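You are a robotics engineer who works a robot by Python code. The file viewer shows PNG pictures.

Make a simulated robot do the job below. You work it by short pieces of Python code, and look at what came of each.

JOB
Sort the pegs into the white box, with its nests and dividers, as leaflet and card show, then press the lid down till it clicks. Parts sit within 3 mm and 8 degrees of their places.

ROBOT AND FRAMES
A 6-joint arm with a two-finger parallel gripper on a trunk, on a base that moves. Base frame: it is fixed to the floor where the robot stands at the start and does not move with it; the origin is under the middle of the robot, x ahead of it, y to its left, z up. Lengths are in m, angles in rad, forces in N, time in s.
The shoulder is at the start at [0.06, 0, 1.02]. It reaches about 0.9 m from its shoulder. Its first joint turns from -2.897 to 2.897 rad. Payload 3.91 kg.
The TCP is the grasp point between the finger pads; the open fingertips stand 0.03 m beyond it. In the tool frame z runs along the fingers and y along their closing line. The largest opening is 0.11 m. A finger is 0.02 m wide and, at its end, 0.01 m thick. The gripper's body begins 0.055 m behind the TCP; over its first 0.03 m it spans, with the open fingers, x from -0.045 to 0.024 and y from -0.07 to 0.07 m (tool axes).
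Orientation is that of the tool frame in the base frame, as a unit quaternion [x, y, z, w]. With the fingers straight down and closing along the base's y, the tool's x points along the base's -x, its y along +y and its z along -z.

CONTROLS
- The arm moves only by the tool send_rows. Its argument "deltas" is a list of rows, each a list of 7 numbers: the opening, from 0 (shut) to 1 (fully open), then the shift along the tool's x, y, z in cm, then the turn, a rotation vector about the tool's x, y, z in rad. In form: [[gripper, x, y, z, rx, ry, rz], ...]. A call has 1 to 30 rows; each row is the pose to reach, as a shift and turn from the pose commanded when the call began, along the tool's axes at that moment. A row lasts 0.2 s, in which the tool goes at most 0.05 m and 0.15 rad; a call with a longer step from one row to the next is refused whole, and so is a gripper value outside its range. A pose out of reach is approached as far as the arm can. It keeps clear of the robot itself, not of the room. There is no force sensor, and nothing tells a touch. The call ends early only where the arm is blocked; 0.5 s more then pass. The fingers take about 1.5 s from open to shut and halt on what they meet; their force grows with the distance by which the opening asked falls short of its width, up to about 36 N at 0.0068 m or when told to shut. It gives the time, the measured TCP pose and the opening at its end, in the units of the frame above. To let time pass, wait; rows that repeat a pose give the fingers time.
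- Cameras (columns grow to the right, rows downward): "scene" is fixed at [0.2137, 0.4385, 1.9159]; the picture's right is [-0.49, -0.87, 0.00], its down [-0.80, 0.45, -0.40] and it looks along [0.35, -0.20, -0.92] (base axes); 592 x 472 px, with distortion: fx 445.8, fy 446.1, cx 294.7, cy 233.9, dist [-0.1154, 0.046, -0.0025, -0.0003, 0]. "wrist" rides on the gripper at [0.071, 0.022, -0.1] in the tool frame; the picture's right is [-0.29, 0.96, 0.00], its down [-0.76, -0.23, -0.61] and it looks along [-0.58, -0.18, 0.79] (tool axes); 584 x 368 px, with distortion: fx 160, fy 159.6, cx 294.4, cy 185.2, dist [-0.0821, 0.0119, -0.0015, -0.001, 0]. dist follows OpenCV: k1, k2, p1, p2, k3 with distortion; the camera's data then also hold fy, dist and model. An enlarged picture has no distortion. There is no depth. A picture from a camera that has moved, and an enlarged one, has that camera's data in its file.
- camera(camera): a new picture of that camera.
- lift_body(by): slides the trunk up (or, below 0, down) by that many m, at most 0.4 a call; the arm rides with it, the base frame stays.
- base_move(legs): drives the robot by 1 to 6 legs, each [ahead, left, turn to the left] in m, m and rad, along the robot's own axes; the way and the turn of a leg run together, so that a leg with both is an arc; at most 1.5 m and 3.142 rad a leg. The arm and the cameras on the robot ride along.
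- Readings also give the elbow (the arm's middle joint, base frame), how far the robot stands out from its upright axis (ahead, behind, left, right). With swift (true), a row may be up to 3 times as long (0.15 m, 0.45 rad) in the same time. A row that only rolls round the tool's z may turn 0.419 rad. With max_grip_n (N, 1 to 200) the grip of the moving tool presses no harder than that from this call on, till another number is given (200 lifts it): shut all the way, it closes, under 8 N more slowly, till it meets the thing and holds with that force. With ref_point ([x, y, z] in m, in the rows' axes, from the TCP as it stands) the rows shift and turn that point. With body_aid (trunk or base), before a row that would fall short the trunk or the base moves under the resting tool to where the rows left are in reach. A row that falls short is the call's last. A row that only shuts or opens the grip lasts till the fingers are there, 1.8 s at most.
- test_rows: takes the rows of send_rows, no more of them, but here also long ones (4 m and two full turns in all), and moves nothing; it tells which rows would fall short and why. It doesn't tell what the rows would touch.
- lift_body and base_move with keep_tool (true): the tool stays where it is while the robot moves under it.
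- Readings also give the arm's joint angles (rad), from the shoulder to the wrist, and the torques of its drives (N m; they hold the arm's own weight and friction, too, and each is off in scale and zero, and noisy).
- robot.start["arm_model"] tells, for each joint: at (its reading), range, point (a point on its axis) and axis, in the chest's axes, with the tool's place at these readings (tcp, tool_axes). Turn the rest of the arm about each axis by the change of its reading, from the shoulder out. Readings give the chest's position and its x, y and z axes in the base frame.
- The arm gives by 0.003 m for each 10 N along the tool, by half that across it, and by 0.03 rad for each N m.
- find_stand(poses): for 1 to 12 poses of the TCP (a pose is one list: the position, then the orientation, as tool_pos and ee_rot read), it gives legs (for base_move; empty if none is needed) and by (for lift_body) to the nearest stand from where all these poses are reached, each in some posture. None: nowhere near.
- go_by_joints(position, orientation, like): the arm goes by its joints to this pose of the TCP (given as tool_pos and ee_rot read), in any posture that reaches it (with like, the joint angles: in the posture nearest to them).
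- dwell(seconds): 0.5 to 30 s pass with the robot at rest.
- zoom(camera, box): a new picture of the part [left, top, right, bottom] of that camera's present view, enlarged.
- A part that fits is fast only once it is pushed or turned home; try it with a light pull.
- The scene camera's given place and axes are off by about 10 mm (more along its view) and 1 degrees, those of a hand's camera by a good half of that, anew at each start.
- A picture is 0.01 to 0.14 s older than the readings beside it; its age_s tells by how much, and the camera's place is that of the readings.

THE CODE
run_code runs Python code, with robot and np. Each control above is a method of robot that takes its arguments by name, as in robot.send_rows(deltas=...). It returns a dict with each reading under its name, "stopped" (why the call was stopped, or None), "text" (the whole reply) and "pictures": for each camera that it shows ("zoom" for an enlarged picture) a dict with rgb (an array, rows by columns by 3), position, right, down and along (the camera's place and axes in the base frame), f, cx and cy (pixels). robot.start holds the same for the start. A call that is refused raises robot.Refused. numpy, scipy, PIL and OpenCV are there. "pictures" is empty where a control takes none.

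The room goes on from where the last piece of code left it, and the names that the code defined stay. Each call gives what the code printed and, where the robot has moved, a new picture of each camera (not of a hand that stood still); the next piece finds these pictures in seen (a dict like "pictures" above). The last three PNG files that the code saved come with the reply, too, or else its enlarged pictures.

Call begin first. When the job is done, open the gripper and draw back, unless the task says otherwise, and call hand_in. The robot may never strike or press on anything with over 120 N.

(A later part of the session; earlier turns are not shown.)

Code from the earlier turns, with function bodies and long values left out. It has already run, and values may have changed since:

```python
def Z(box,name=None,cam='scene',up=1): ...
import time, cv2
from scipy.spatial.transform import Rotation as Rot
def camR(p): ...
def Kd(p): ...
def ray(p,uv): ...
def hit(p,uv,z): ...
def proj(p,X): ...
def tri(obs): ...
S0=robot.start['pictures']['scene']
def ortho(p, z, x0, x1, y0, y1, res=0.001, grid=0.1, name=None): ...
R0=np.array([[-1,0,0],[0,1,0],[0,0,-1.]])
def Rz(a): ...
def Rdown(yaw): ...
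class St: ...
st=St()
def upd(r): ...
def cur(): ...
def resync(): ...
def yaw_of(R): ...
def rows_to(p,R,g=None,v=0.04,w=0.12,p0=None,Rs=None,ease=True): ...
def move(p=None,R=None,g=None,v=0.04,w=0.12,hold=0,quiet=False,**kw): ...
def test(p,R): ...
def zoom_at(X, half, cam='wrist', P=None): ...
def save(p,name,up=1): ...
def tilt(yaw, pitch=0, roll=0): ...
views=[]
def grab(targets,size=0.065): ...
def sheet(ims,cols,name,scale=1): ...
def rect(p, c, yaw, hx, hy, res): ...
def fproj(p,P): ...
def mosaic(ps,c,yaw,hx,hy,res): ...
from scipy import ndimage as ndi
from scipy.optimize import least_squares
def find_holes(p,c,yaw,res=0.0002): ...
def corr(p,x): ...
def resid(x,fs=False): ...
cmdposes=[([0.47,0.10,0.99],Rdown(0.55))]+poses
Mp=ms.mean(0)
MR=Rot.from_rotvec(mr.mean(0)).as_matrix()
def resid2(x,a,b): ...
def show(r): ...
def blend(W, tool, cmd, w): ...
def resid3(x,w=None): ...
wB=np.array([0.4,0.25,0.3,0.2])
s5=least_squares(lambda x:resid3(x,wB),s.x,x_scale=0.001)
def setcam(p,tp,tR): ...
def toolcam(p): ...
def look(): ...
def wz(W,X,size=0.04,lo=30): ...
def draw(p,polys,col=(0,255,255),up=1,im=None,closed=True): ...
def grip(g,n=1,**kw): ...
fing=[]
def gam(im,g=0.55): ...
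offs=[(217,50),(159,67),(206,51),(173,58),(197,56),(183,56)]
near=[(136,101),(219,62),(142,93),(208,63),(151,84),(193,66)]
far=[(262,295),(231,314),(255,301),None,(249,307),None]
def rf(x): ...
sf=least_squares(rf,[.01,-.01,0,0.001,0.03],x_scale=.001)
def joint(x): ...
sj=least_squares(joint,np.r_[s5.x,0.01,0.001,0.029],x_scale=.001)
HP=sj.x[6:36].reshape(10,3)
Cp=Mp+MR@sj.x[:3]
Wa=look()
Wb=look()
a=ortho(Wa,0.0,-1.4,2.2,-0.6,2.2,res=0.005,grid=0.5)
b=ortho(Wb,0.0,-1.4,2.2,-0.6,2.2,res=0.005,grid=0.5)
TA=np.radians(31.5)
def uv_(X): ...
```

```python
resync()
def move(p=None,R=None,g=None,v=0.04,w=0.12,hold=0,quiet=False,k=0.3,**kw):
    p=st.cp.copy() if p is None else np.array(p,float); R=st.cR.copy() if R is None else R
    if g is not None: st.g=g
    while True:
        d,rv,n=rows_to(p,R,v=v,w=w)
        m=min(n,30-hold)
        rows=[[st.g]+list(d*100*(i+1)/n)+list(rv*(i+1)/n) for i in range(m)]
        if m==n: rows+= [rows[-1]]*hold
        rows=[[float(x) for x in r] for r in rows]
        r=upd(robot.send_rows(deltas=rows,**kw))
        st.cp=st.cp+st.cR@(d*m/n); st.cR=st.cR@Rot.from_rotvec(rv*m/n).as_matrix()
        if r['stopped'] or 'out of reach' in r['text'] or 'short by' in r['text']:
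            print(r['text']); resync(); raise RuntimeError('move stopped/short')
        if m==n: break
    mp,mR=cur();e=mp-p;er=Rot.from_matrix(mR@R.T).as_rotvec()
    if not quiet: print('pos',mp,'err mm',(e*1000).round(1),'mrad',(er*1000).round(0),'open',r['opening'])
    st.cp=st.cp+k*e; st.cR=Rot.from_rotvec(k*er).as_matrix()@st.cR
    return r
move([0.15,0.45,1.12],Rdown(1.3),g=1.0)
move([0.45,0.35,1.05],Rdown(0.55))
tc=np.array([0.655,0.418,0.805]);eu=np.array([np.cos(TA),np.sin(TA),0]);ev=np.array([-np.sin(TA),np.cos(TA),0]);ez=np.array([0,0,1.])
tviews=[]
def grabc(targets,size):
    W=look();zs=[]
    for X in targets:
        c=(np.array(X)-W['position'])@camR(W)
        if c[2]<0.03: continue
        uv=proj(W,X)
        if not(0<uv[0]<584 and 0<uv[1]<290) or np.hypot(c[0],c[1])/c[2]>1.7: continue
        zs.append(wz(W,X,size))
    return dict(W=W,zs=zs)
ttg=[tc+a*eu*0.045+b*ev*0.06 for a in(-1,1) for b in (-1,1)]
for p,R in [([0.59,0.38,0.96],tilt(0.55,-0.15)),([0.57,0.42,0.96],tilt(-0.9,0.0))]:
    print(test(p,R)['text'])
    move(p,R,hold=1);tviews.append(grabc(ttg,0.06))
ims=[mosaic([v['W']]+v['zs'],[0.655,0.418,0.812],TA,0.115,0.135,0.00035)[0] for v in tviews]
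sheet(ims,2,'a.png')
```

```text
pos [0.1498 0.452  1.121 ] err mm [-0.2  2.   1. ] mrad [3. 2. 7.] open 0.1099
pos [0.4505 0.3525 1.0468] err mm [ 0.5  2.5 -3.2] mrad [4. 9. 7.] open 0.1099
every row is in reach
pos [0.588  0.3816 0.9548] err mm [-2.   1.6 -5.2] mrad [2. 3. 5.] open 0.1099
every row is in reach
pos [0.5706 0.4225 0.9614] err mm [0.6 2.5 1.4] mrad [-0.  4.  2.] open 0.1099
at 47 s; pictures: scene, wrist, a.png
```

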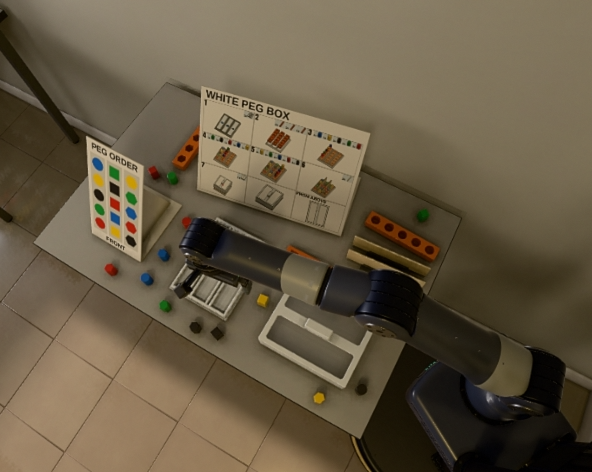

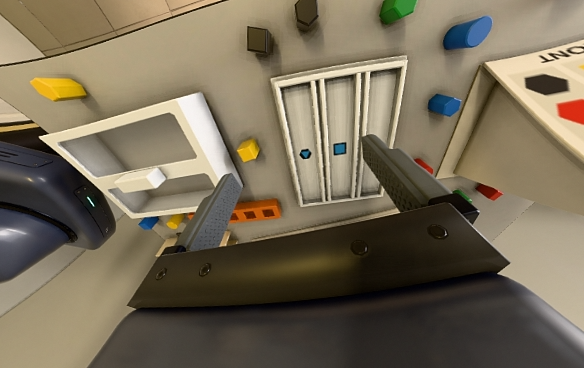

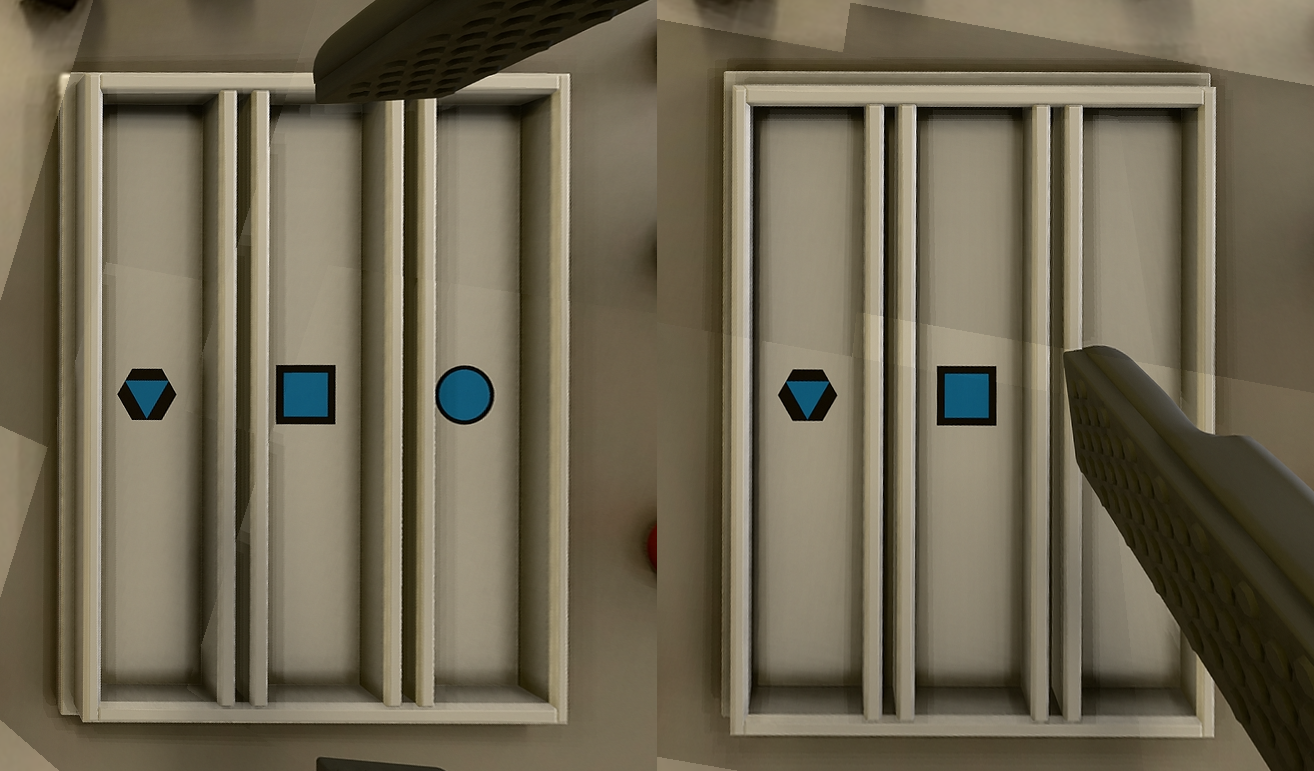

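```python
def tri3(pairs):
    # pairs of (camera position, point on the ray)
    A=np.zeros((3,3));b=np.zeros(3);vs=[]
    for o,X in pairs:
        v=(X-o)/np.linalg.norm(X-o);M=np.eye(3)-np.outer(v,v);A+=M;b+=M@o;vs.append(M)
    X=np.linalg.solve(A,b);return X,max(np.linalg.norm(M@(X-o)) for M,(o,_) in zip(vs,pairs))
_,to3=mosaic([tviews[0]['W']],[0.655,0.418,0.812],TA,0.115,0.135,0.00035)
o0,o1=tviews[0]['W']['position'],tviews[1]['W']['position']
def uvz(X): X=np.array(X);return np.array([X@eu,X@ev,X[2]])
for nm,a,b in [('sq mark',(306,395),(967,396)),('hex mark',(147,394),(808,395)),('rib1 front',(228,91),(874,105)),('rib1 back',(227,705),(874,720)),('rib2 front',(260,91),(907,105)),('rib3 back',(393,705),(1041,720)),('rib4 back',(425,705),(1073,720)),('outer FL',(569,73),(1216,87)),('outer BL',(567,723),(1214,736)),('inner FR',(103,91),(751,105)),('base FR',(61,73),(725,71))]:
    X,e=tri3([(o0,to3(*a)),(o1,to3(b[0]-657,b[1]))]);print(nm,uvz(X),round(e*1000,1))
z=wz(tviews[1]['W'],tc-eu*0.07+ev*0.10,0.035);save(z,'a.png',1.5)
```

```text
sq mark [0.7705 0.0101 0.8107] 0.5
hex mark [0.7146 0.0104 0.8106] 0.6
rib1 front [0.7369 0.1132 0.8218] 0.5
rib1 back [ 0.7369 -0.0926  0.8218] 0.7
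rib2 front [0.748  0.1133 0.8214] 0.6
rib3 back [ 0.7929 -0.0929  0.8214] 0.8
rib4 back [ 0.8036 -0.0929  0.8214] 0.8
outer FL [0.8517 0.1194 0.8214] 0.6
outer BL [ 0.8513 -0.0988  0.8212] 0.5
inner FR [0.6955 0.1133 0.8211] 0.6
base FR [0.6849 0.1244 0.8082] 0.6
at 47 s; pictures: a.png
```

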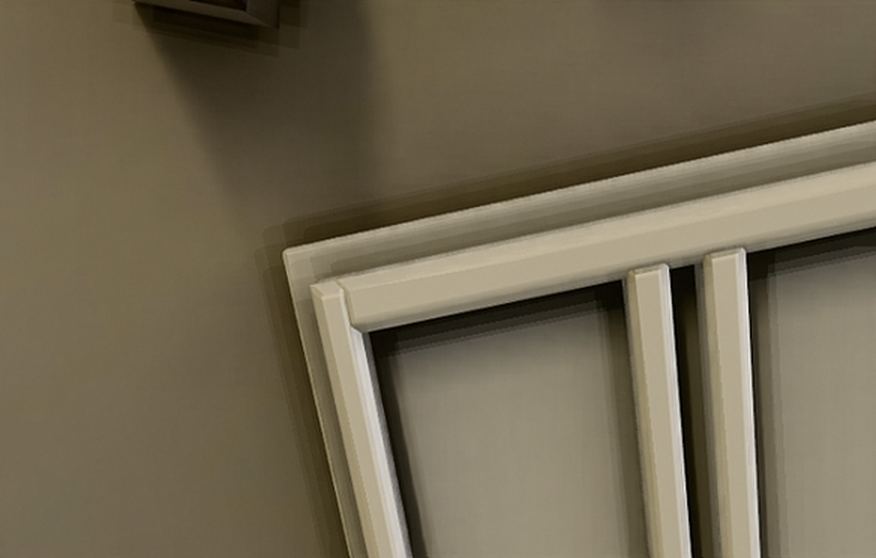

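```python
from scipy.signal import find_peaks
def prof(p,A,B,side,n=None,res=0.0001,m=15):
    # colour along the 3d line A->B, averaged over +-side (3d vector)
    A=np.array(A,float);B=np.array(B,float);L=np.linalg.norm(B-A);t=np.arange(0,L,res)
    P=A+t[None,:,None]*(B-A)/L+np.linspace(-1,1,m)[:,None,None]*np.array(side)
    u,v,ok=fproj(p,P.reshape(-1,3))
    im=cv2.remap(p['rgb'].astype(np.float32),u.reshape(m,-1).astype(np.float32),v.reshape(m,-1).astype(np.float32),cv2.INTER_LINEAR)
    return t,im.mean(0),ok.reshape(m,-1).all(0)
def edges(p,c,d,lo,hi,side,thr=2.0,sig=1.5,res=0.0001):
    c=np.array(c,float);d=np.array(d,float)
    t,col,ok=prof(p,c+d*lo,c+d*hi,side,res=res)
    g=ndi.gaussian_filter1d(col,sig,axis=0,order=1);mag=np.linalg.norm(g,axis=1)*ndi.binary_erosion(ok,iterations=6)
    pk,_=find_peaks(mag,height=thr)
    return [(round((t[i]+lo)*1000,1),int(round(mag[i]*np.sign(g[i].sum())))) for i in pk]
rc=HP[5:].mean(0);rd=HP[9]-HP[5];rd[2]=0;rd/=np.linalg.norm(rd);rn=np.cross(ez,rd)
sc=HP[:5].mean(0);sd=HP[4]-HP[0];sd[2]=0;sd/=np.linalg.norm(sd);sn=np.cross(ez,sd)
print(rc,np.degrees(np.arctan2(rd[1],rd[0])),sc,np.degrees(np.arctan2(sd[1],sd[0])))
for vi in (0,3,10,11):
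    zs=views[vi]['cz']
    print(vi,'sq across',edges(zs[0],sc-sd*0.04,sn,-0.035,0.035,sd*0.006,1))
    print(vi,'sq along',edges(zs[0],sc,sd,-0.115,-0.06,sn*0.006,1),edges(zs[1],sc,sd,0.06,0.115,sn*0.006,1))
    print('cam',(views[vi]['cW']['position']-sc)@np.c_[sd,sn,ez])
for vi in (8,9):
    zs=views[vi]['cz']
    print(vi,'rd across',edges(zs[2],rc-rd*0.04,rn,-0.035,0.035,rd*0.001,1))
    print('cam',(views[vi]['cW']['position']-rc)@np.c_[rd,rn,ez])
TC=0.7705*eu+0.0102*ev+ez*0.8215
for v in tviews:
  print('cam',(v['W']['position']-TC)@np.c_[eu,ev,ez])
  for z in v['zs']:
    print(edges(z,TC+ev*0.06,eu,-0.095,0.095,ev*0.01,2.5))
```

```text
loat64(-27.9), -3), (np.float64(-24.4), -2), (np.float64(-22.6), 8), (np.float64(-21.6), 3), (np.float64(-18.9), 7), (np.float64(-17.7), 4), (np.float64(-12.5), 3), (np.float64(-11.1), -19), (np.float64(-10.6), 2), (np.float64(-5.1), 2), (np.float64(0.9), -2), (np.float64(6.6), 4), (np.float64(7.5), 1), (np.float64(8.1), 1), (np.float64(10.5), 8), (np.float64(12.1), 4), (np.float64(17.2), 2), (np.float64(18.6), -19), (np.float64(21.4), 3), (np.float64(25.5), 3)]
10 sq along [(np.float64(-107.8), -2), (np.float64(-107.2), -2), (np.float64(-104.9), -2), (np.float64(-103.5), -2), (np.float64(-101.8), 11), (np.float64(-100.5), 4), (np.float64(-92.3), 2), (np.float64(-91.7), -4), (np.float64(-91.3), 4), (np.float64(-90.8), -16), (np.float64(-90.1), -11), (np.float64(-88.4), 2), (np.float64(-87.4), 1), (np.float64(-84.4), 2), (np.float64(-75.5), -2), (np.float64(-72.0), -1), (np.float64(-69.3), 10), (np.float64(-67.8), 4)] [(np.float64(67.3), 6), (np.float64(68.1), -23), (np.float64(68.9), 1), (np.float64(80.9), -2), (np.float64(89.7), 8), (np.float64(91.7), 3), (np.float64(100.1), 7), (np.float64(100.9), -13), (np.float64(101.5), 4),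 (np.float64(106.6), 1), (np.float64(107.7), 1)]
cam [-0.0773 -0.0613  0.2337]
11 sq across [(np.float64(-26.3), -3), (np.float64(-22.7), -2), (np.float64(-21.8), -2), (np.float64(-19.4), 14), (np.float64(-18.3), 3), (np.float64(-12.9), 2), (np.float64(-11.4), -10), (np.float64(-9.7), -4), (np.float64(3.5), -2), (np.float64(4.2), -2), (np.float64(6.8), -1), (np.float64(10.3), 15), (np.float64(17.0), 2), (np.float64(17.6), -4), (np.float64(18.5), -17), (np.float64(20.1), 2), (np.float64(22.1), 1), (np.float64(24.4), 2), (np.float64(25.2), 1)]
11 sq along [(np.float64(-101.4), 6), (np.float64(-100.8), -1), (np.float64(-100.2), 3), (np.float64(-91.9), 3), (np.float64(-91.4), -4), (np.float64(-90.7), -22), (np.float64(-88.8), 1), (np.float64(-88.0), 1), (np.float64(-85.4), 2), (np.float64(-77.6), -1), (np.float64(-72.7), 1), (np.float64(-72.3), -2), (np.float64(-71.7), 2), (np.float64(-69.0), 10), (np.float64(-67.3), 3)] [(np.float64(67.8), 7), (np.float64(68.6), -20), (np.float64(69.4), 2), (np.float64(77.9), -4), (np.float64(90.2), 7), (np.float64(92.4), 3), (np.float64(100.6), 5), (np.float64(101.4), -7), (np.float64(103.5), 1)]
cam [-0.1308  0.0183  0.224 ]
8 rd across [(np.float64(-26.4), -2), (np.float64(-25.5), -2), (np.float64(-22.9), -2), (np.float64(-21.1), -3), (np.float64(-19.1), 13), (np.float64(-13.2), 2), (np.float64(-12.6), -11), (np.float64(-11.1), -1), (np.float64(4.0), -1), (np.float64(5.0), -2), (np.float64(5.8), -1), (np.float64(7.6), -2), (np.float64(8.2), -2), (np.float64(11.9), 13), (np.float64(17.9), 2), (np.float64(18.6), -9), (np.float64(20.9), -1), (np.float64(21.6), -1), (np.float64(22.3), -2), (np.float64(23.3), -6), (np.float64(26.0), 2), (np.float64(29.6), 1), (np.float64(30.3), 2)]
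cam [-0.0507  0.0831  0.2702]
9 rd across [(np.float64(-25.4), -5), (np.float64(-22.3), -3), (np.float64(-21.6), -3), (np.float64(-19.4), 15), (np.float64(-13.4), 2), (np.float64(-12.8), -11), (np.float64(-11.8), -1), (np.float64(-8.8), -2), (np.float64(-4.9), 1), (np.float64(-3.6), 1), (np.float64(5.2), -2), (np.float64(6.6), -2), (np.float64(7.3), -1), (np.float64(7.9), -1), (np.float64(11.7), 14), (np.float64(12.3), 10), (np.float64(17.6), 2), (np.float64(18.3), -10), (np.float64(20.0), -1), (np.float64(21.0), -2), (np.float64(21.7), -2), (np.float64(22.5), -7), (np.float64(25.2), 2), (np.float64(29.1), 2)]
cam [-0.0008  0.0833  0.3076]
cam [-0.1484  0.0271  0.2118]
[]
[(np.float64(-90.3), 19), (np.float64(-89.4), 9), (np.float64(-88.9), -5), (np.float64(-88.2), -4), (np.float64(-86.4), -3), (np.float64(-85.2), -6), (np.float64(-84.6), 5), (np.float64(-84.1), 5), (np.float64(-82.0), 8), (np.float64(-80.5), 3), (np.float64(-79.6), 8), (np.float64(-77.5), 10), (np.float64(-76.6), 3), (np.float64(-76.1), -43), (np.float64(-75.5), 3), (np.float64(-74.4), 4), (np.float64(-73.6), 4), (np.float64(-71.0), 4), (np.float64(-42.5), -11), (np.float64(-41.8), 3), (np.float64(-41.0), 3), (np.float64(-37.2), 10), (np.float64(-35.7), 3), (np.float64(-34.9), 7), (np.float64(-32.1), 9), (np.float64(-31.1), -48), (np.float64(-30.4), 5), (np.float64(-27.6), 4), (np.float64(-26.3), 18), (np.float64(-24.5), 7), (np.float64(-24.0), 7), (np.float64(-21.0), 12), (np.float64(-20.2), -34), (np.float64(-19.5), 4), (np.float64(-18.1), 3), (np.float64(-16.4), 3), (np.float64(10.5), -13), (np.float64(11.4), 3), (np.float64(18.6), 8), (np.float64(21.1), 6)]
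[]
[(np.float64(-23.8), 7), (np.float64(-21.0), 10), (np.float64(-20.1), -35), (np.float64(-19.5), 3), (np.float64(-18.5), 4), (np.float64(-17.2), 3), (np.float64(-14.8), 3), (np.float64(10.7), -14), (np.float64(11.4), 4), (np.float64(18.6), 8), (np.float64(21.4), 7), (np.float64(24.1), 13), (np.float64(24.8), -48), (np.float64(25.6), 3), (np.float64(28.6), 3), (np.float64(29.6), 14), (np.float64(31.5), 6), (np.float64(32.2), 7), (np.float64(35.0), 11), (np.float64(35.7), -25), (np.float64(36.5), 3), (np.float64(63.8), -14), (np.float64(64.6), 4), (np.float64(74.1), 7), (np.float64(77.7), 6), (np.float64(79.5), 9), (np.float64(80.5), -26), (np.float64(81.2), 4)]
cam [-0.0514  0.1202  0.228 ]
[]
[(np.float64(-87.7), -3), (np.float64(-84.6), -3), (np.float64(-84.1), 21), (np.float64(-83.5), -3), (np.float64(-82.5), -5), (np.float64(-81.1), 22), (np.float64(-79.3), 7), (np.float64(-77.3), 8), (np.float64(-76.4), 3), (np.float64(-75.1), -26), (np.float64(-74.1), -32), (np.float64(-73.1), 5), (np.float64(-71.8), 12), (np.float64(-70.7), 3), (np.float64(-68.9), 3), (np.float64(-67.9), 3), (np.float64(-43.2), -3), (np.float64(-41.7), -3), (np.float64(-40.8), -4), (np.float64(-37.5), -3), (np.float64(-36.3), 11), (np.float64(-35.2), 3), (np.float64(-34.5), 7), (np.float64(-31.8), 9), (np.float64(-31.3), -6), (np.float64(-30.8), 8), (np.float64(-30.2), -57), (np.float64(-29.5), 3), (np.float64(-28.5), 10), (np.float64(-26.6), 12), (np.float64(-26.0), -6), (np.float64(-25.3), 18), (np.float64(-24.1), 6), (np.float64(-23.6), 7), (np.float64(-20.8), 8), (np.float64(-19.9), 9), (np.float64(-19.3), -56), (np.float64(-18.7), 8), (np.float64(-18.0), 11), (np.float64(-14.8), 5), (np.float64(-13.0), 3), (np.float64(13.1), -3), (np.float64(16.5), -8), (np.float64(17.7), 4), (np.float64(18.5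), 4), (np.float64(19.7), 10), (np.float64(20.9), 3), (np.float64(21.7), 7), (np.float64(24.4), 9), (np.float64(24.9), -7), (np.float64(25.7), -45), (np.float64(26.6), 9), (np.float64(27.1), -6), (np.float64(29.7), 4), (np.float64(30.5), 21), (np.float64(31.8), 6), (np.float64(32.6), 7), (np.float64(35.4), 8), (np.float64(36.1), 5), (np.float64(36.6), -38), (np.float64(37.2), 8), (np.float64(40.4), 4), (np.float64(41.3), 3), (np.float64(42.7), 3)]
[]
[(np.float64(-42.4), -3), (np.float64(-41.4), -4), (np.float64(-37.5), -3), (np.float64(-36.3), 12), (np.float64(-34.5), 6), (np.float64(-31.8), 8), (np.float64(-31.2), -6), (np.float64(-30.8), 7), (np.float64(-30.2), -51), (np.float64(-29.5), 4), (np.float64(-28.5), 9), (np.float64(-26.6), 10), (np.float64(-26.0), -6), (np.float64(-25.3), 15), (np.float64(-23.7), 6), (np.float64(-20.8), 8), (np.float64(-19.9), 7), (np.float64(-19.3), -52), (np.float64(-18.7), 7), (np.float64(-17.9), 12), (np.float64(-14.2), 4), (np.float64(-12.2), 3), (np.float64(12.2), -3), (np.float64(16.4), -8), (np.float64(17.1), 4), (np.float64(18.3), 4), (np.float64(19.7), 12), (np.float64(21.7), 7), (np.float64(24.4), 8), (np.float64(24.9), -6), (np.float64(25.7), -42), (np.float64(26.5), 9), (np.float64(27.2), -5), (np.float64(29.8), -3), (np.float64(30.5), 22), (np.float64(32.0), 5), (np.float64(32.6), 7), (np.float64(35.3), 8), (np.float64(36.0), 4), (np.float64(36.6), -34), (np.float64(37.2), 8), (np.float64(40.9), 4), (np.float64(69.8), -9), (np.float64(75.3), 9), (np.float64(77.2), 3), (np.float64(78.1), 7), (np.float64(80.1), 7), (np.float64(80.6), 6), (np.float64(81.4), -44), (np.float64(81.9), 4)]
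at 47 s; pictures: none, as the robot has not moved
```

```python
_edges=edges
def edges(*a,**k): return [(float(x),y) for x,y in _edges(*a,**k)]
ryaw=np.arctan2(rd[1],rd[0])
move([0.48,0.20,1.02],Rdown(0.3))
move([rc[0],rc[1],1.0],Rdown(ryaw),g=0.5)
move([rc[0],rc[1],0.93],Rdown(ryaw),hold=1)
V=grabc([rc-rd*0.06,rc+rd*0.05,rc+rn*0.07-rd*0.06,rc+rn*0.07+rd*0.06],0.055)
im,_=mosaic([V['W']]+V['zs'],rc+rn*0.035,ryaw,0.13,0.085,0.00025)
save(im,'a.png')
print((V['W']['position']-rc)@np.c_[rd,rn,ez])
```

```text
pos [0.4795 0.2011 1.0156] err mm [-0.5  1.1 -4.4] mrad [ 4. -1.  1.] open 0.1099
pos [ 0.4898 -0.0381  1.    ] err mm [1.5 1.7 0. ] mrad [ 1.  4. -3.] open 0.0545
pos [ 0.489  -0.0413  0.9313] err mm [ 0.7 -1.5  1.3] mrad [-4. -1.  3.] open 0.0545
[-0.0666  0.0186  0.1949]
at 53 s; pictures: scene, wrist, a.png
```

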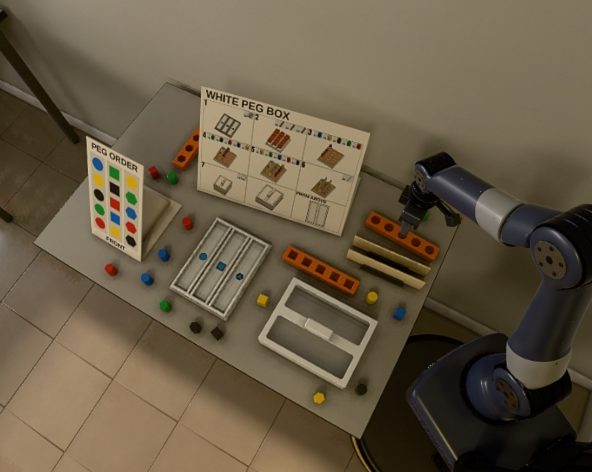

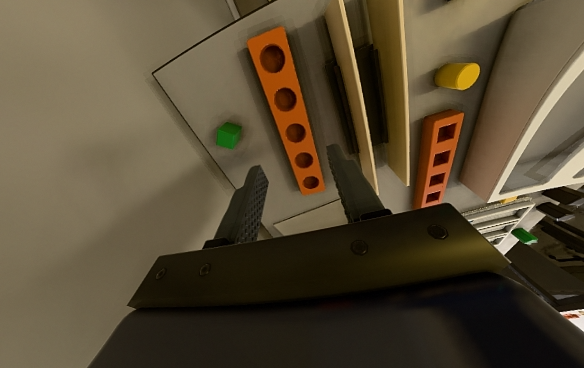

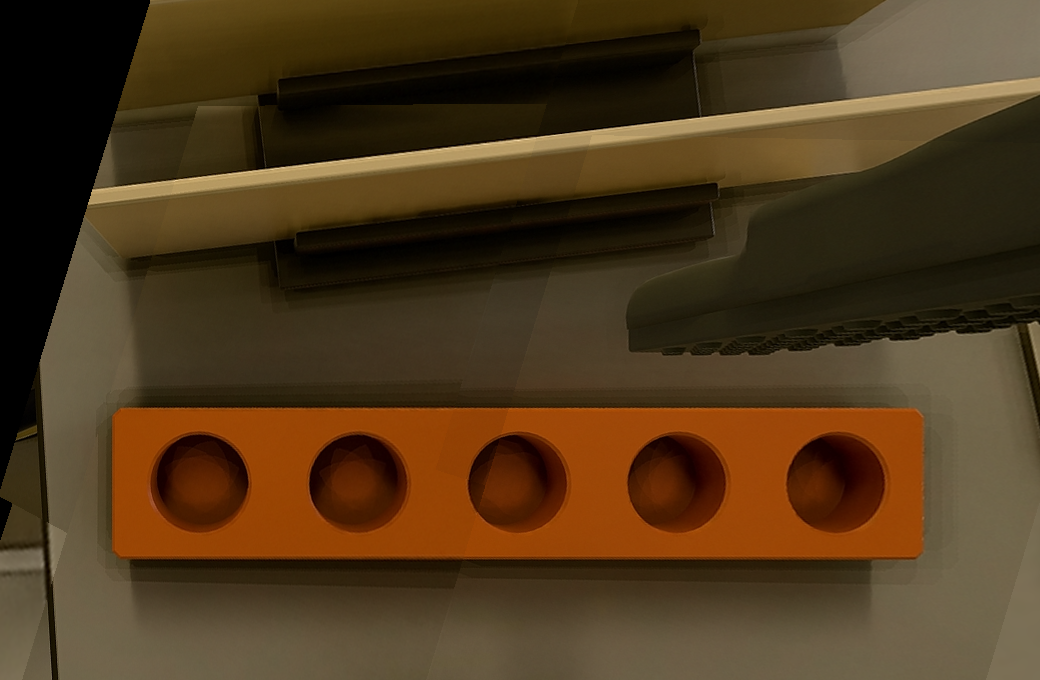

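```python
TIP=0.029
move([rc[0],rc[1],0.8247+TIP+0.012],Rdown(ryaw),g=0.46,v=0.02,hold=1)
def nest_rel():
    W=look();z=wz(W,rc,0.035)
    hs=find_holes(z,rc,ryaw)
    X=min((h[0] for h in hs),key=lambda X:np.linalg.norm(X-rc))
    # tool position implied by the picture
    return (W['tp']+rc-X-rc)*1000,(W['tp']-rc)*1000
p0=st.cp.copy()
print(nest_rel())
for d in [(0.5,0),(1,0),(1.5,0),(1,0),(0.5,0),(0,0),(0,0.5),(0,1),(0,1.5),(0,1),(0,.5),(0,0),(0,-0.5)]:
    move(p0+np.array([d[0],d[1],0])/1000,quiet=True,k=0,hold=1)
    a,b=nest_rel();print(d,a[:2].round(2),b.round(2))
```

```text
pos [ 0.4877 -0.0402  0.8671] err mm [-0.6 -0.4  1.4] mrad [-2. -0.  3.] open 0.0507
Traceback (most recent call last):
  File "code24", line 11, in <module>
    print(nest_rel())
          ~~~~~~~~^^
  File "code24", line 7, in nest_rel
    X=min((h[0] for h in hs),key=lambda X:np.linalg.norm(X-rc))
ValueError: min() iterable argument is empty
at 54 s; pictures: scene, wrist, 161_zoom.png
```

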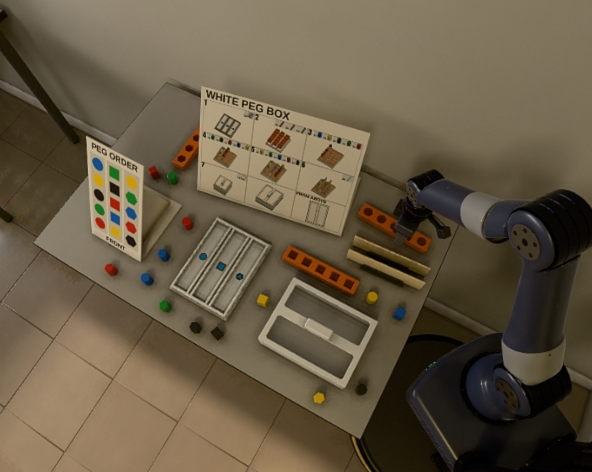

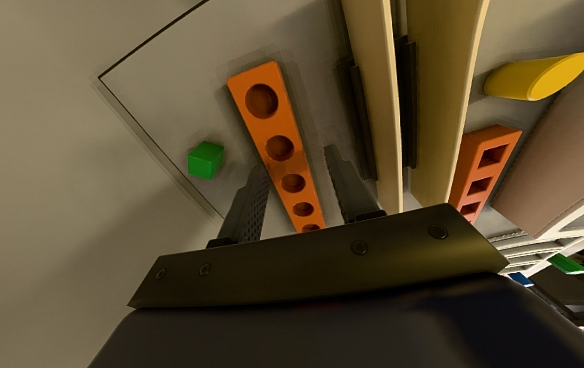

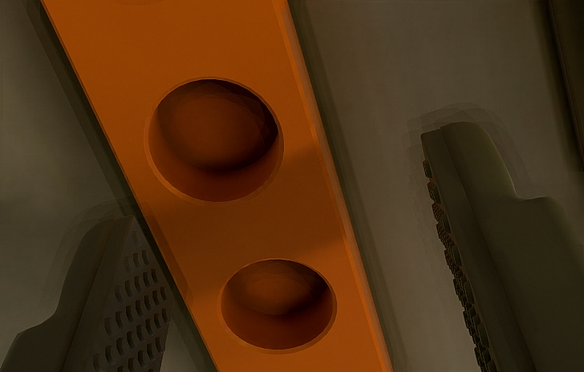

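```python
from scipy.optimize import minimize
_look=look
def look():
    W=_look();W['op']=st.r['opening'];return W
_wz=wz
def wz(W,X,size=0.04,lo=30):
    z=_wz(W,X,size,lo);z['op']=W.get('op');return z
def raybox(o,X,lo,hi):
    d=X-o;d=np.where(np.abs(d)<1e-9,1e-9,d)
    t1=(np.array(lo)-o)/d;t2=(np.array(hi)-o)/d
    tn=np.minimum(t1,t2).max(1);tf=np.maximum(t1,t2).min(1)
    return (tn<tf)&(tn<0.995)&(tf>0)
def visible(p,X,extra=()):
    u,v,ok=fproj(p,X);H,Wd=p['rgb'].shape[:2]
    ok=ok&(u>6)&(v>6)&(u<Wd-7)&(v<H-7)
    if p.get('op') is None: return ok
    Xt=(X-p['tp'])@p['tR'];h=p['op']/2
    B=[((-.06,-.073,-.085),(.026,.073,-.054))]
    for s in(-1,1):
        for (a,b,z0,z1) in ((h-.0003,h+.013,0,.0295),(h-.0003,h+.021,-.06,.012)):
            B.append(((-.0108,min(s*a,s*b),z0),(.0108,max(s*a,s*b),z1)))
    for lo,hi in B+list(extra): ok&=~raybox(Cp,Xt,lo,hi)
    return ok
def poly_s(n,apo,z=0,c=(0,0),a0=0,step=0.001,frac=0.85):
    # regular polygon (n=0: circle); a0 = direction of a flat's normal; returns points, outward normals
    if n==0:
        a=np.linspace(0,2*np.pi,int(2*np.pi*apo/step),endpoint=False);N=np.c_[np.cos(a),np.sin(a),0*a];return N*apo+[c[0],c[1],z],N
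    P=[];N=[];h=apo*np.tan(np.pi/n)*frac
    for k in range(n):
        a=a0+2*np.pi*k/n;nn=np.array([np.cos(a),np.sin(a),0]);t=np.array([-nn[1],nn[0],0])
        for s in np.linspace(-h,h,int(2*h/step)+1): P.append(nn*apo+t*s+[c[0],c[1],z]);N.append(nn)
    return np.array(P),np.array(N)
def line_s(A,B,N,step=0.002):
    A=np.array(A,float);B=np.array(B,float);n=int(np.linalg.norm(B-A)/step)+1
    return A+np.linspace(0,1,n)[:,None]*(B-A),np.tile(np.array(N,float),(n,1))
def cat(L): return np.vstack([l[0] for l in L]),np.vstack([l[1] for l in L])
def logim(p,sig):
    key='_l%.1f'%sig
    if key not in p: p[key]=cv2.GaussianBlur(np.log(p['rgb'].astype(np.float32)+12),(0,0),sig)
    return p[key]
def samp(p,im,X):
    u,v,_=fproj(p,X);n=len(u);k=(n+999)//1000
    U=np.zeros(k*1000,np.float32);V=U.copy();U[:n]=u;V[:n]=v
    return cv2.remap(im,U.reshape(k,1000),V.reshape(k,1000),cv2.INTER_LINEAR,borderMode=cv2.BORDER_REPLICATE).reshape(-1,3)[:n]
def fit(pics,model,c,yaw,rng=0.003,yrng=0.0,pol=0,cap=0.35,extra=(),freez=False,Rb=np.eye(3),keep=None):
    # model=(points,normals); pol +1: brighter along the normal; returns c,yaw,score,n
    P,N=model;c=np.array(c,float)
    def place(x):
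        R=Rb@Rz(yaw+x[2]);return c+Rb@np.array([x[0],x[1],x[3] if len(x)>3 else 0])+P@R.T,N@R.T
    def masks(x):
        X,Nw=place(x);ms=[visible(p,X,extra) for p in pics]
        if keep is not None: ms=[m&keep(p,X,Nw) for p,m in zip(pics,ms)]
        return ms
    def score(x,dl,ms):
        X,Nw=place(x);tot=0;n=0
        for p,m in zip(pics,ms):
            if m.sum()<3: continue
            sg=float(np.clip(round(dl*p['f']/np.linalg.norm(c-p['position'])*0.6*2)/2,0.5,6))
            im=logim(p,sg);k=m.sum()
            S=samp(p,im,np.r_[X[m]+Nw[m]*dl,X[m]-Nw[m]*dl]);d=S[:k]-S[k:]
            e=np.linalg.norm(d,axis=1)/1.4
            if pol: e=np.where(d.sum(1)*pol>0,e,0)
            tot+=np.tanh(e/cap).sum();n+=k
        return tot/max(n,1)
    x=np.zeros(3);ms=masks(x);stp=0.001
    g=np.arange(-rng,rng+1e-9,stp);L=np.linalg.norm(P[:,:2],axis=1).max()
    ys=np.linspace(-yrng,yrng,2*int(np.ceil(yrng*L/0.0012))+1) if yrng else [0]
    x=np.array(max(((a,b,t) for a in g for b in g for t in ys),key=lambda x:score(x,0.0008,ms)))
    if freez: x=np.r_[x,0]
    sc=np.array([1,1,1/L if yrng else 0,1])[:len(x)]*0.001
    for dl in (0.0006,0.0003):
        ms=masks(x);x0=x.copy()
        r=minimize(lambda y:-score(x0+y*sc,dl,ms),np.zeros(len(x)),method='Nelder-Mead',options=dict(initial_simplex=np.r_[np.zeros((1,len(x))),np.eye(len(x))*0.4],xatol=0.02,fatol=1e-4))
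        x=x0+r.x*sc
    return c+Rb@np.array([x[0],x[1],x[3] if freez else 0]),yaw+x[2],-r.fun,int(sum(m.sum() for m in ms))
def overlay(p,model,c,yaw,up=1,g=0.6,im=None,col=(0,255,255),Rb=np.eye(3),ev_=2):
    X=np.array(c)+model[0]@(Rb@Rz(yaw)).T
    if im is None:
        im=gam(p['rgb'],g)
        if up!=1: im=cv2.resize(im,None,fx=up,fy=up,interpolation=cv2.INTER_CUBIC)
    u,v,ok=fproj(p,X)
    for a,b in list(zip(u[ok],v[ok]))[::ev_]: im[int(round((b+.5)*up-.5)),int(round((a+.5)*up-.5))]=col
    return im
def nest_model(n,apo,ks=range(5),a0=0): return cat([poly_s(n,apo,-0.001,((k-2)*0.04,0),a0) for k in ks])
t0=time.time()
W=look();z=wz(W,rc-rd*0.02,0.04)
for apo in (0.011,0.0113,0.0116,0.0119): print(apo,fit([z],nest_model(0,apo),rc,ryaw,rng=0.002,pol=1))
print(time.time()-t0)
MRD=nest_model(0,0.0115)
f=fit([z],MRD,rc,ryaw,rng=0.002,yrng=0.01,pol=1);print(f)
save(overlay(z,MRD,f[0],f[1],up=2),'a.png')
p0=st.cp.copy()
for d in [(0.5,0),(1,0),(1.5,0),(1,0),(0.5,0),(0,0),(0,0.5),(0,1),(0,1.5),(0,1),(0,.5),(0,0),(0,-0.5)]:
    move(p0+np.array([d[0],d[1],0])/1000,quiet=True,k=0,hold=1)
    W=look();z=wz(W,rc-rd*0.02,0.04);f=fit([z],MRD,rc,ryaw,rng=0.001,pol=1)
    print(d,((W['tp']-f[0])*1000)[:2].round(2),((W['tp']-rc)*1000).round(2),round(f[2],2))
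```

```text
0.011 (array([ 0.4856, -0.0411,  0.8247]), np.float64(0.4856438364165087), np.float64(0.17060713972782066), 163)
0.0113 (array([ 0.486 , -0.0405,  0.8247]), np.float64(0.4856438364165087), np.float64(0.1609346563165838), 165)
0.0116 (array([ 0.4842, -0.0423,  0.8247]), np.float64(0.4856438364165087), np.float64(0.19516925154061154), 174)
0.0119 (array([ 0.4867, -0.0411,  0.8247]), np.float64(0.4856438364165087), np.float64(0.1651892168768521), 174)
2.3126354217529297
(array([ 0.487 , -0.041 ,  0.8247]), np.float64(0.46900756796953164), np.float64(0.17864660989670528), 168)
(0.5, 0) [1.53 0.92] [ 0.41  0.11 41.03] 0.17
(1, 0) [2.53 2.01] [ 0.41  0.11 41.13] 0.19
(1.5, 0) [1.48 1.51] [ 1.91  0.39 42.33] 0.17
(1, 0) [2.64 2.13] [ 1.82  0.34 42.28] 0.18
(0.5, 0) [3.22 2.38] [ 1.81  0.34 42.28] 0.17
(0, 0) [1.08 1.57] [ 0.58  0.23 40.29] 0.17
(0, 0.5) [0.26 1.57] [-0.42  2.17 41.34] 0.17
(0, 1) [0.89 1.74] [-0.41  2.07 41.35] 0.18
(0, 1.5) [0.75 2.55] [ 0.29  1.57 41.65] 0.17
(0, 1) [0.75 2.53] [ 0.28  1.53 41.64] 0.18
(0, 0.5) [0.9  1.95] [ 0.3   0.93 41.36] 0.18
(0, 0) [3.95 2.56] [-0.4  -0.03 40.92] 0.19
(0, -0.5) [2.82 2.76] [-0.34 -0.03 40.97] 0.19
at 61 s; pictures: scene, wrist, a.png
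```

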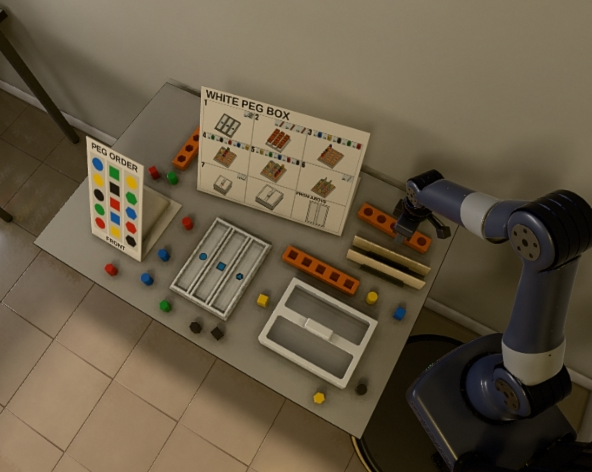

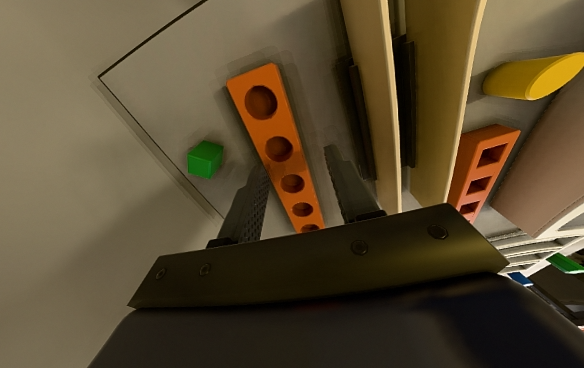

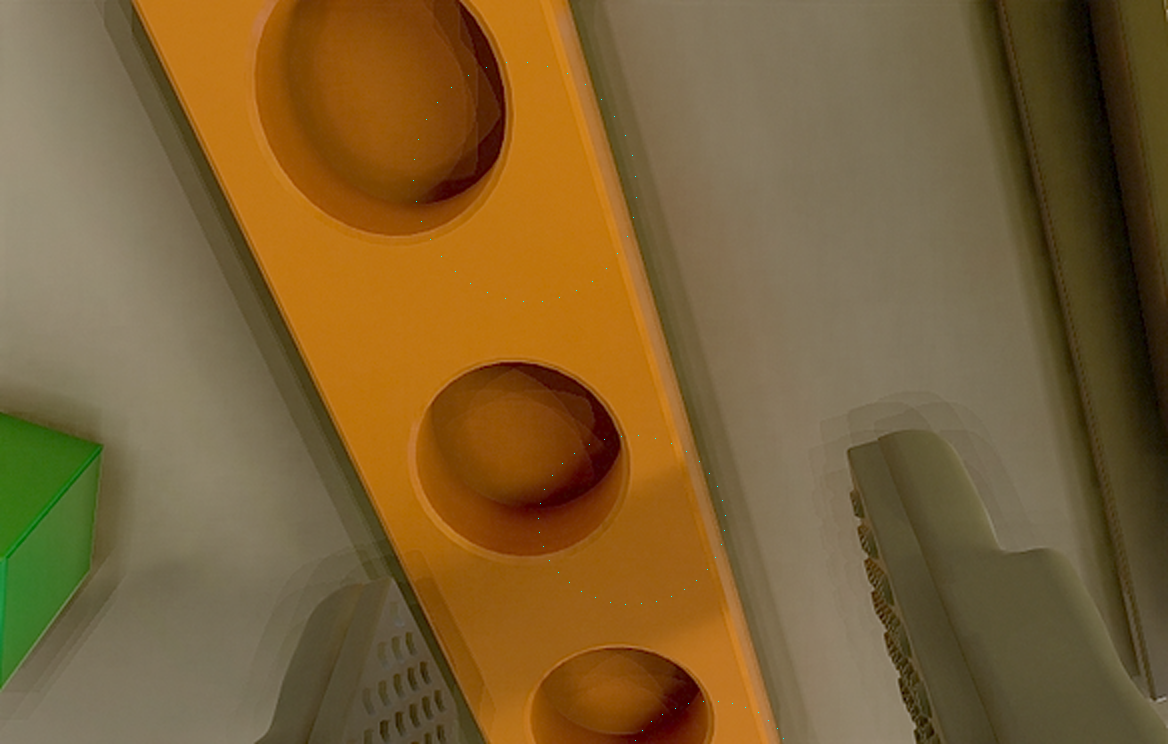

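```python
move([rc[0],rc[1],0.95],Rdown(ryaw),v=0.02,hold=1)
V=grabc([rc-rd*0.04,rc+rd*0.08],0.06)
im,_=mosaic([V['W']]+V['zs'],rc+rd*0.02,ryaw,0.15,0.085,0.0003)
save(im,'a.png')
f=fit(V['zs'],MRD,rc+rd*0.032-rn*0.010,ryaw,rng=0.006,yrng=0.06,pol=1);print(f,(f[0]-rc)*1000,np.degrees(f[1]-ryaw))
S=robot.camera(camera='scene')['pictures']['scene']
sheet([S0['rgb'][150:420,130:480],S['rgb'][150:420,130:480]],2,'b.png',1.7)
```

```text
pos [ 0.4884 -0.0378  0.9491] err mm [ 0.1  2.  -0.9] mrad [-0. -8. -7.] open 0.0507
(array([ 0.5174, -0.0369,  0.8247]), np.float64(0.47882212725761364), np.float64(0.5509669117091858), 388) [29.1063  2.8464  0.    ] -0.39085514387042636
at 62 s; pictures: scene, wrist, a.png, b.png
```

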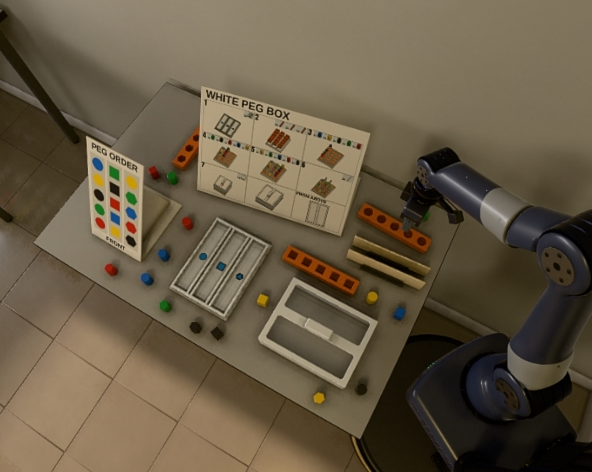

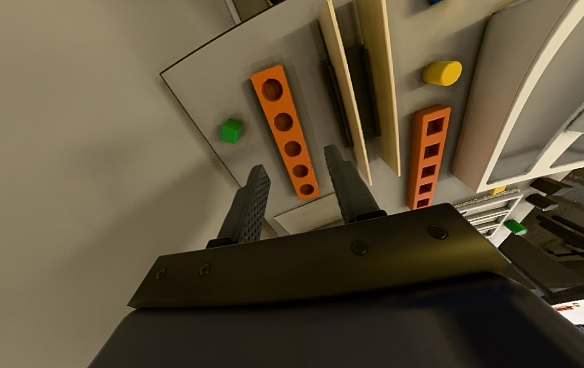

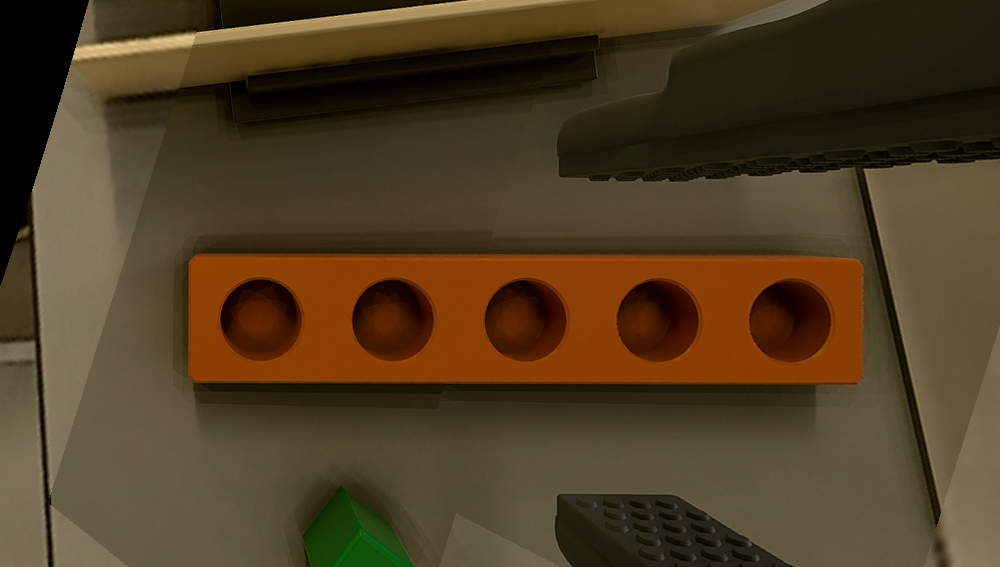

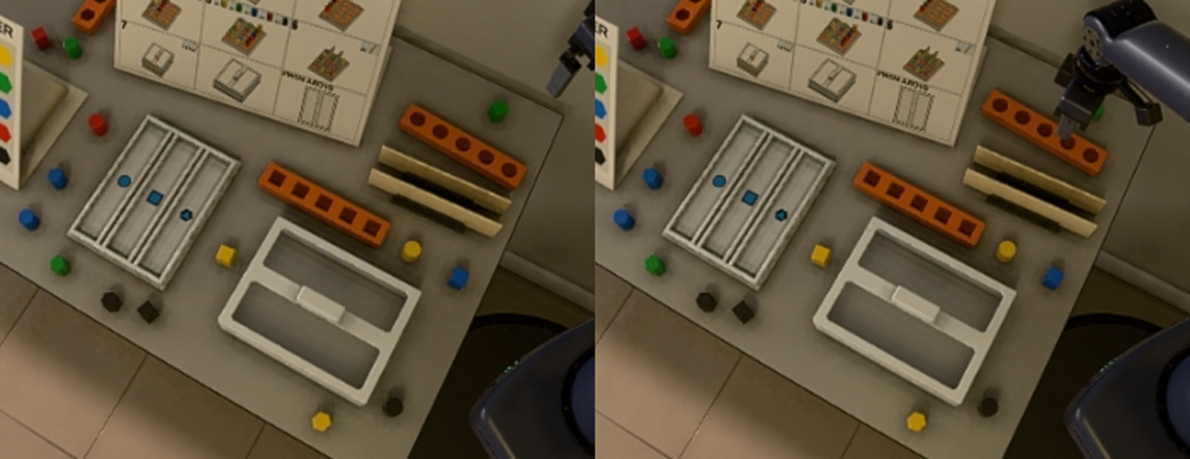

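```python
rc=f[0];ryaw=f[1];rd=np.array([np.cos(ryaw),np.sin(ryaw),0]);rn=np.cross(ez,rd)
move([rc[0],rc[1],0.92],Rdown(ryaw),v=0.02)
move([rc[0],rc[1],0.8247+TIP+0.012],Rdown(ryaw),g=0.46,v=0.02,hold=1)
W=look();z=wz(W,rc-rd*0.03,0.045)
for apo in (0.0111,0.0114,0.0117,0.012): print(apo,fit([z],nest_model(0,apo),rc,ryaw,rng=0.002,pol=1))
f=fit([z],MRD,rc,ryaw,rng=0.003,yrng=0.02,pol=1);print(f)
def overlay(p,model,c,yaw,up=1,g=0.6,im=None,col=(0,255,255),Rb=np.eye(3),ev_=2):
    X=np.array(c)+model[0]@(Rb@Rz(yaw)).T
    if im is None:
        im=gam(p['rgb'],g)
        if up!=1: im=cv2.resize(im,None,fx=up,fy=up,interpolation=cv2.INTER_CUBIC)
    u,v,ok=fproj(p,X)
    for a,b in list(zip(u[ok],v[ok]))[::ev_]: cv2.circle(im,(int(round(((a+.5)*up-.5)*16)),int(round(((b+.5)*up-.5)*16))),12,col,-1,cv2.LINE_AA,4)
    return im
save(overlay(z,MRD,f[0],f[1],up=1.5),'a.png')
p0=st.cp.copy()
if f[2]>0.3:
  for d in [(0.5,0),(1,0),(1.5,0),(1,0),(0.5,0),(0,0),(0,0.5),(0,1),(0,1.5),(0,1),(0,.5),(0,0),(0,-0.5)]:
    move(p0+np.array([d[0],d[1],0])/1000,quiet=True,k=0,hold=1)
    W=look();z=wz(W,rc-rd*0.02,0.04);f=fit([z],MRD,rc,ryaw,rng=0.002,pol=1)
    print(d,((W['tp']-f[0])*1000)[:2].round(2),((W['tp']-rc)*1000).round(2),round(f[2],2))
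```

```text
pos [ 0.5157 -0.037   0.9187] err mm [-1.7 -0.1 -1.3] mrad [2. 0. 2.] open 0.0507
pos [ 0.5169 -0.037   0.8656] err mm [-0.5 -0.1 -0.1] mrad [ 4. -1.  2.] open 0.0507
0.0111 (array([ 0.5165, -0.0367,  0.8247]), np.float64(0.47882212725761364), np.float64(0.5303682327270508), 160)
0.0114 (array([ 0.5172, -0.0369,  0.8247]), np.float64(0.47882212725761364), np.float64(0.5303995768229167), 165)
0.0117 (array([ 0.5187, -0.0363,  0.8247]), np.float64(0.47882212725761364), np.float64(0.4935220082600911), 168)
0.012 (array([ 0.5185, -0.0367,  0.8247]), np.float64(0.47882212725761364), np.float64(0.709656648857649), 172)
(array([ 0.5173, -0.0369,  0.8247]), np.float64(0.4809404647598022), np.float64(0.518392702428306), 164)
(0.5, 0) [ 0.21 -0.02] [ 0.28 -0.43 40.88] 0.62
(1, 0) [0.25 0.03] [ 0.28 -0.44 40.84] 0.62
(1.5, 0) [ 0.91 -0.56] [ 0.05  0.25 40.62] 0.59
(1, 0) [ 0.77 -0.48] [ 0.07  0.3  40.68] 0.59
(0.5, 0) [ 0.88 -0.5 ] [ 0.05  0.34 40.67] 0.59
(0, 0) [0.32 0.36] [ 0.82  0.25 41.61] 0.61
(0, 0.5) [0.29 0.29] [ 0.73  0.39 41.6 ] 0.61
(0, 1) [0.14 1.04] [ 0.68  0.8  42.  ] 0.61
(0, 1.5) [0.13 1.03] [ 0.56  0.87 41.96] 0.62
(0, 1) [-0.5   0.91] [ 0.52  1.13 41.43] 0.6
(0, 0.5) [-0.25  0.4 ] [-0.41  0.9  40.78] 0.61
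(0, 0) [ 0.07 -0.21] [ 0.18 -0.71 40.74] 0.6
(0, -0.5) [ 0.04 -0.17] [ 0.29 -0.75 40.88] 0.61
at 71 s; pictures: scene, wrist, a.png
```

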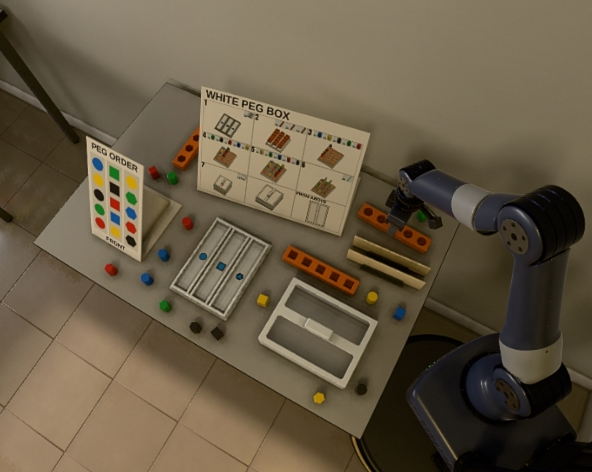

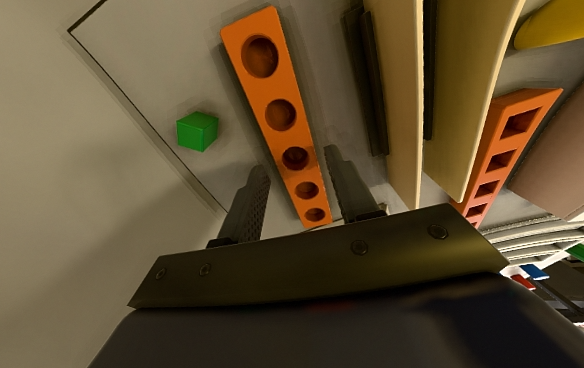

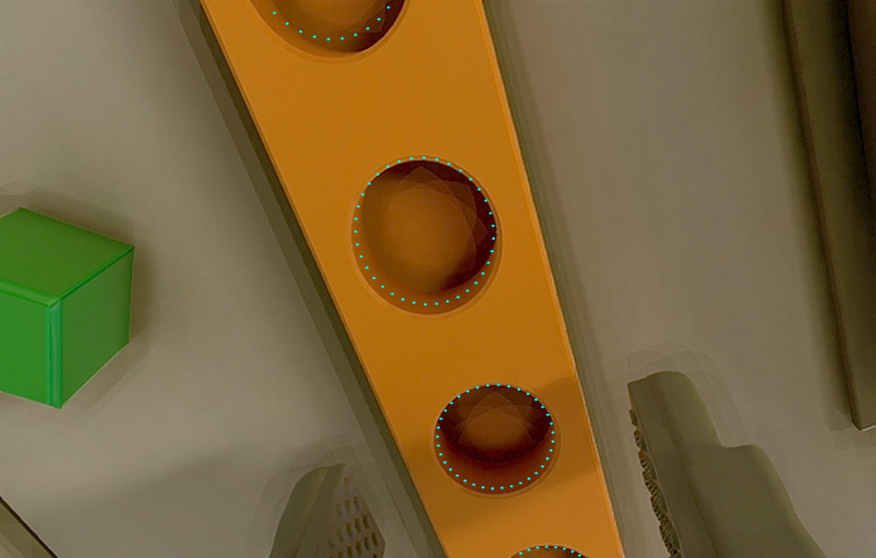

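```python
W=look();z=wz(W,rc-rd*0.03,0.06)
for apo in (0.0119,0.0121,0.0123,0.0125):
    f=fit([z],nest_model(0,apo),rc,ryaw,rng=0.002,pol=1,freez=True);print(apo,f[0],round(f[2],3))
MRD=nest_model(0,0.0121)
f=fit([z],MRD,rc,ryaw,rng=0.003,yrng=0.02,pol=1);print(f)
assert f[2]>0.5
NTOP=0.8247
rc=f[0];ryaw=f[1]
move([rc[0],rc[1],NTOP+TIP-0.008],Rdown(ryaw),v=0.01,hold=1)
r=grip(0.0,2,max_grip_n=200);print(r['opening'],r['tool_pos'])
def Zs(X,half=30,name=None,up=1):
    S=robot.camera(camera='scene')['pictures']['scene'];z=zoom_at(X,half,'scene',S)
    if name: save(z,name,up)
    return z
move(st.cp+ez*0.02,v=0.01,k=0)
W=look();z=wz(W,W['tp']-ez*0.021-rd*0.03,0.06)
def inhand(W,zs,model,z0,rng=0.002,yrng=0.02,pol=1):
    # pose of the held thing, as seen with the tool taken as upright at the origin (x ahead, y left)
    qs=[setcam(z,np.zeros(3),R0) for z in zs]
    return fit(qs,model,[0,0,z0],0,rng=rng,yrng=yrng,pol=pol,freez=True),qs
fh,qs=inhand(W,[z],MRD,-0.021);print(fh)
save(overlay(qs[0],MRD,fh[0],fh[1],up=1.5),'a.png')
```

```text
0.0119 [ 0.5187 -0.0373  0.8243] 0.662
0.0121 [ 0.5188 -0.0375  0.8243] 0.832
0.0123 [ 0.519  -0.0375  0.8239] 0.895
0.0125 [ 0.5189 -0.0375  0.8239] 0.852
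(array([ 0.5187, -0.0374,  0.8247]), np.float64(0.48299378190534875), np.float64(0.8561615874801857), 276)
pos [ 0.5202 -0.0364  0.8435] err mm [ 1.5  1.  -2.2] mrad [ 4. -1. -2.] open 0.0507
0.0372 [0.5195, -0.0374, 0.8458]
pos [ 0.5191 -0.0375  0.8656] err mm [-0.  -0.4  0.6] mrad [ 1. -1. -2.] open 0.0372
(array([-0.0006, -0.0002, -0.0217]), np.float64(0.001958884528005504), np.float64(0.8764452092787799), 272)
at 74 s; pictures: scene, wrist, a.png
```

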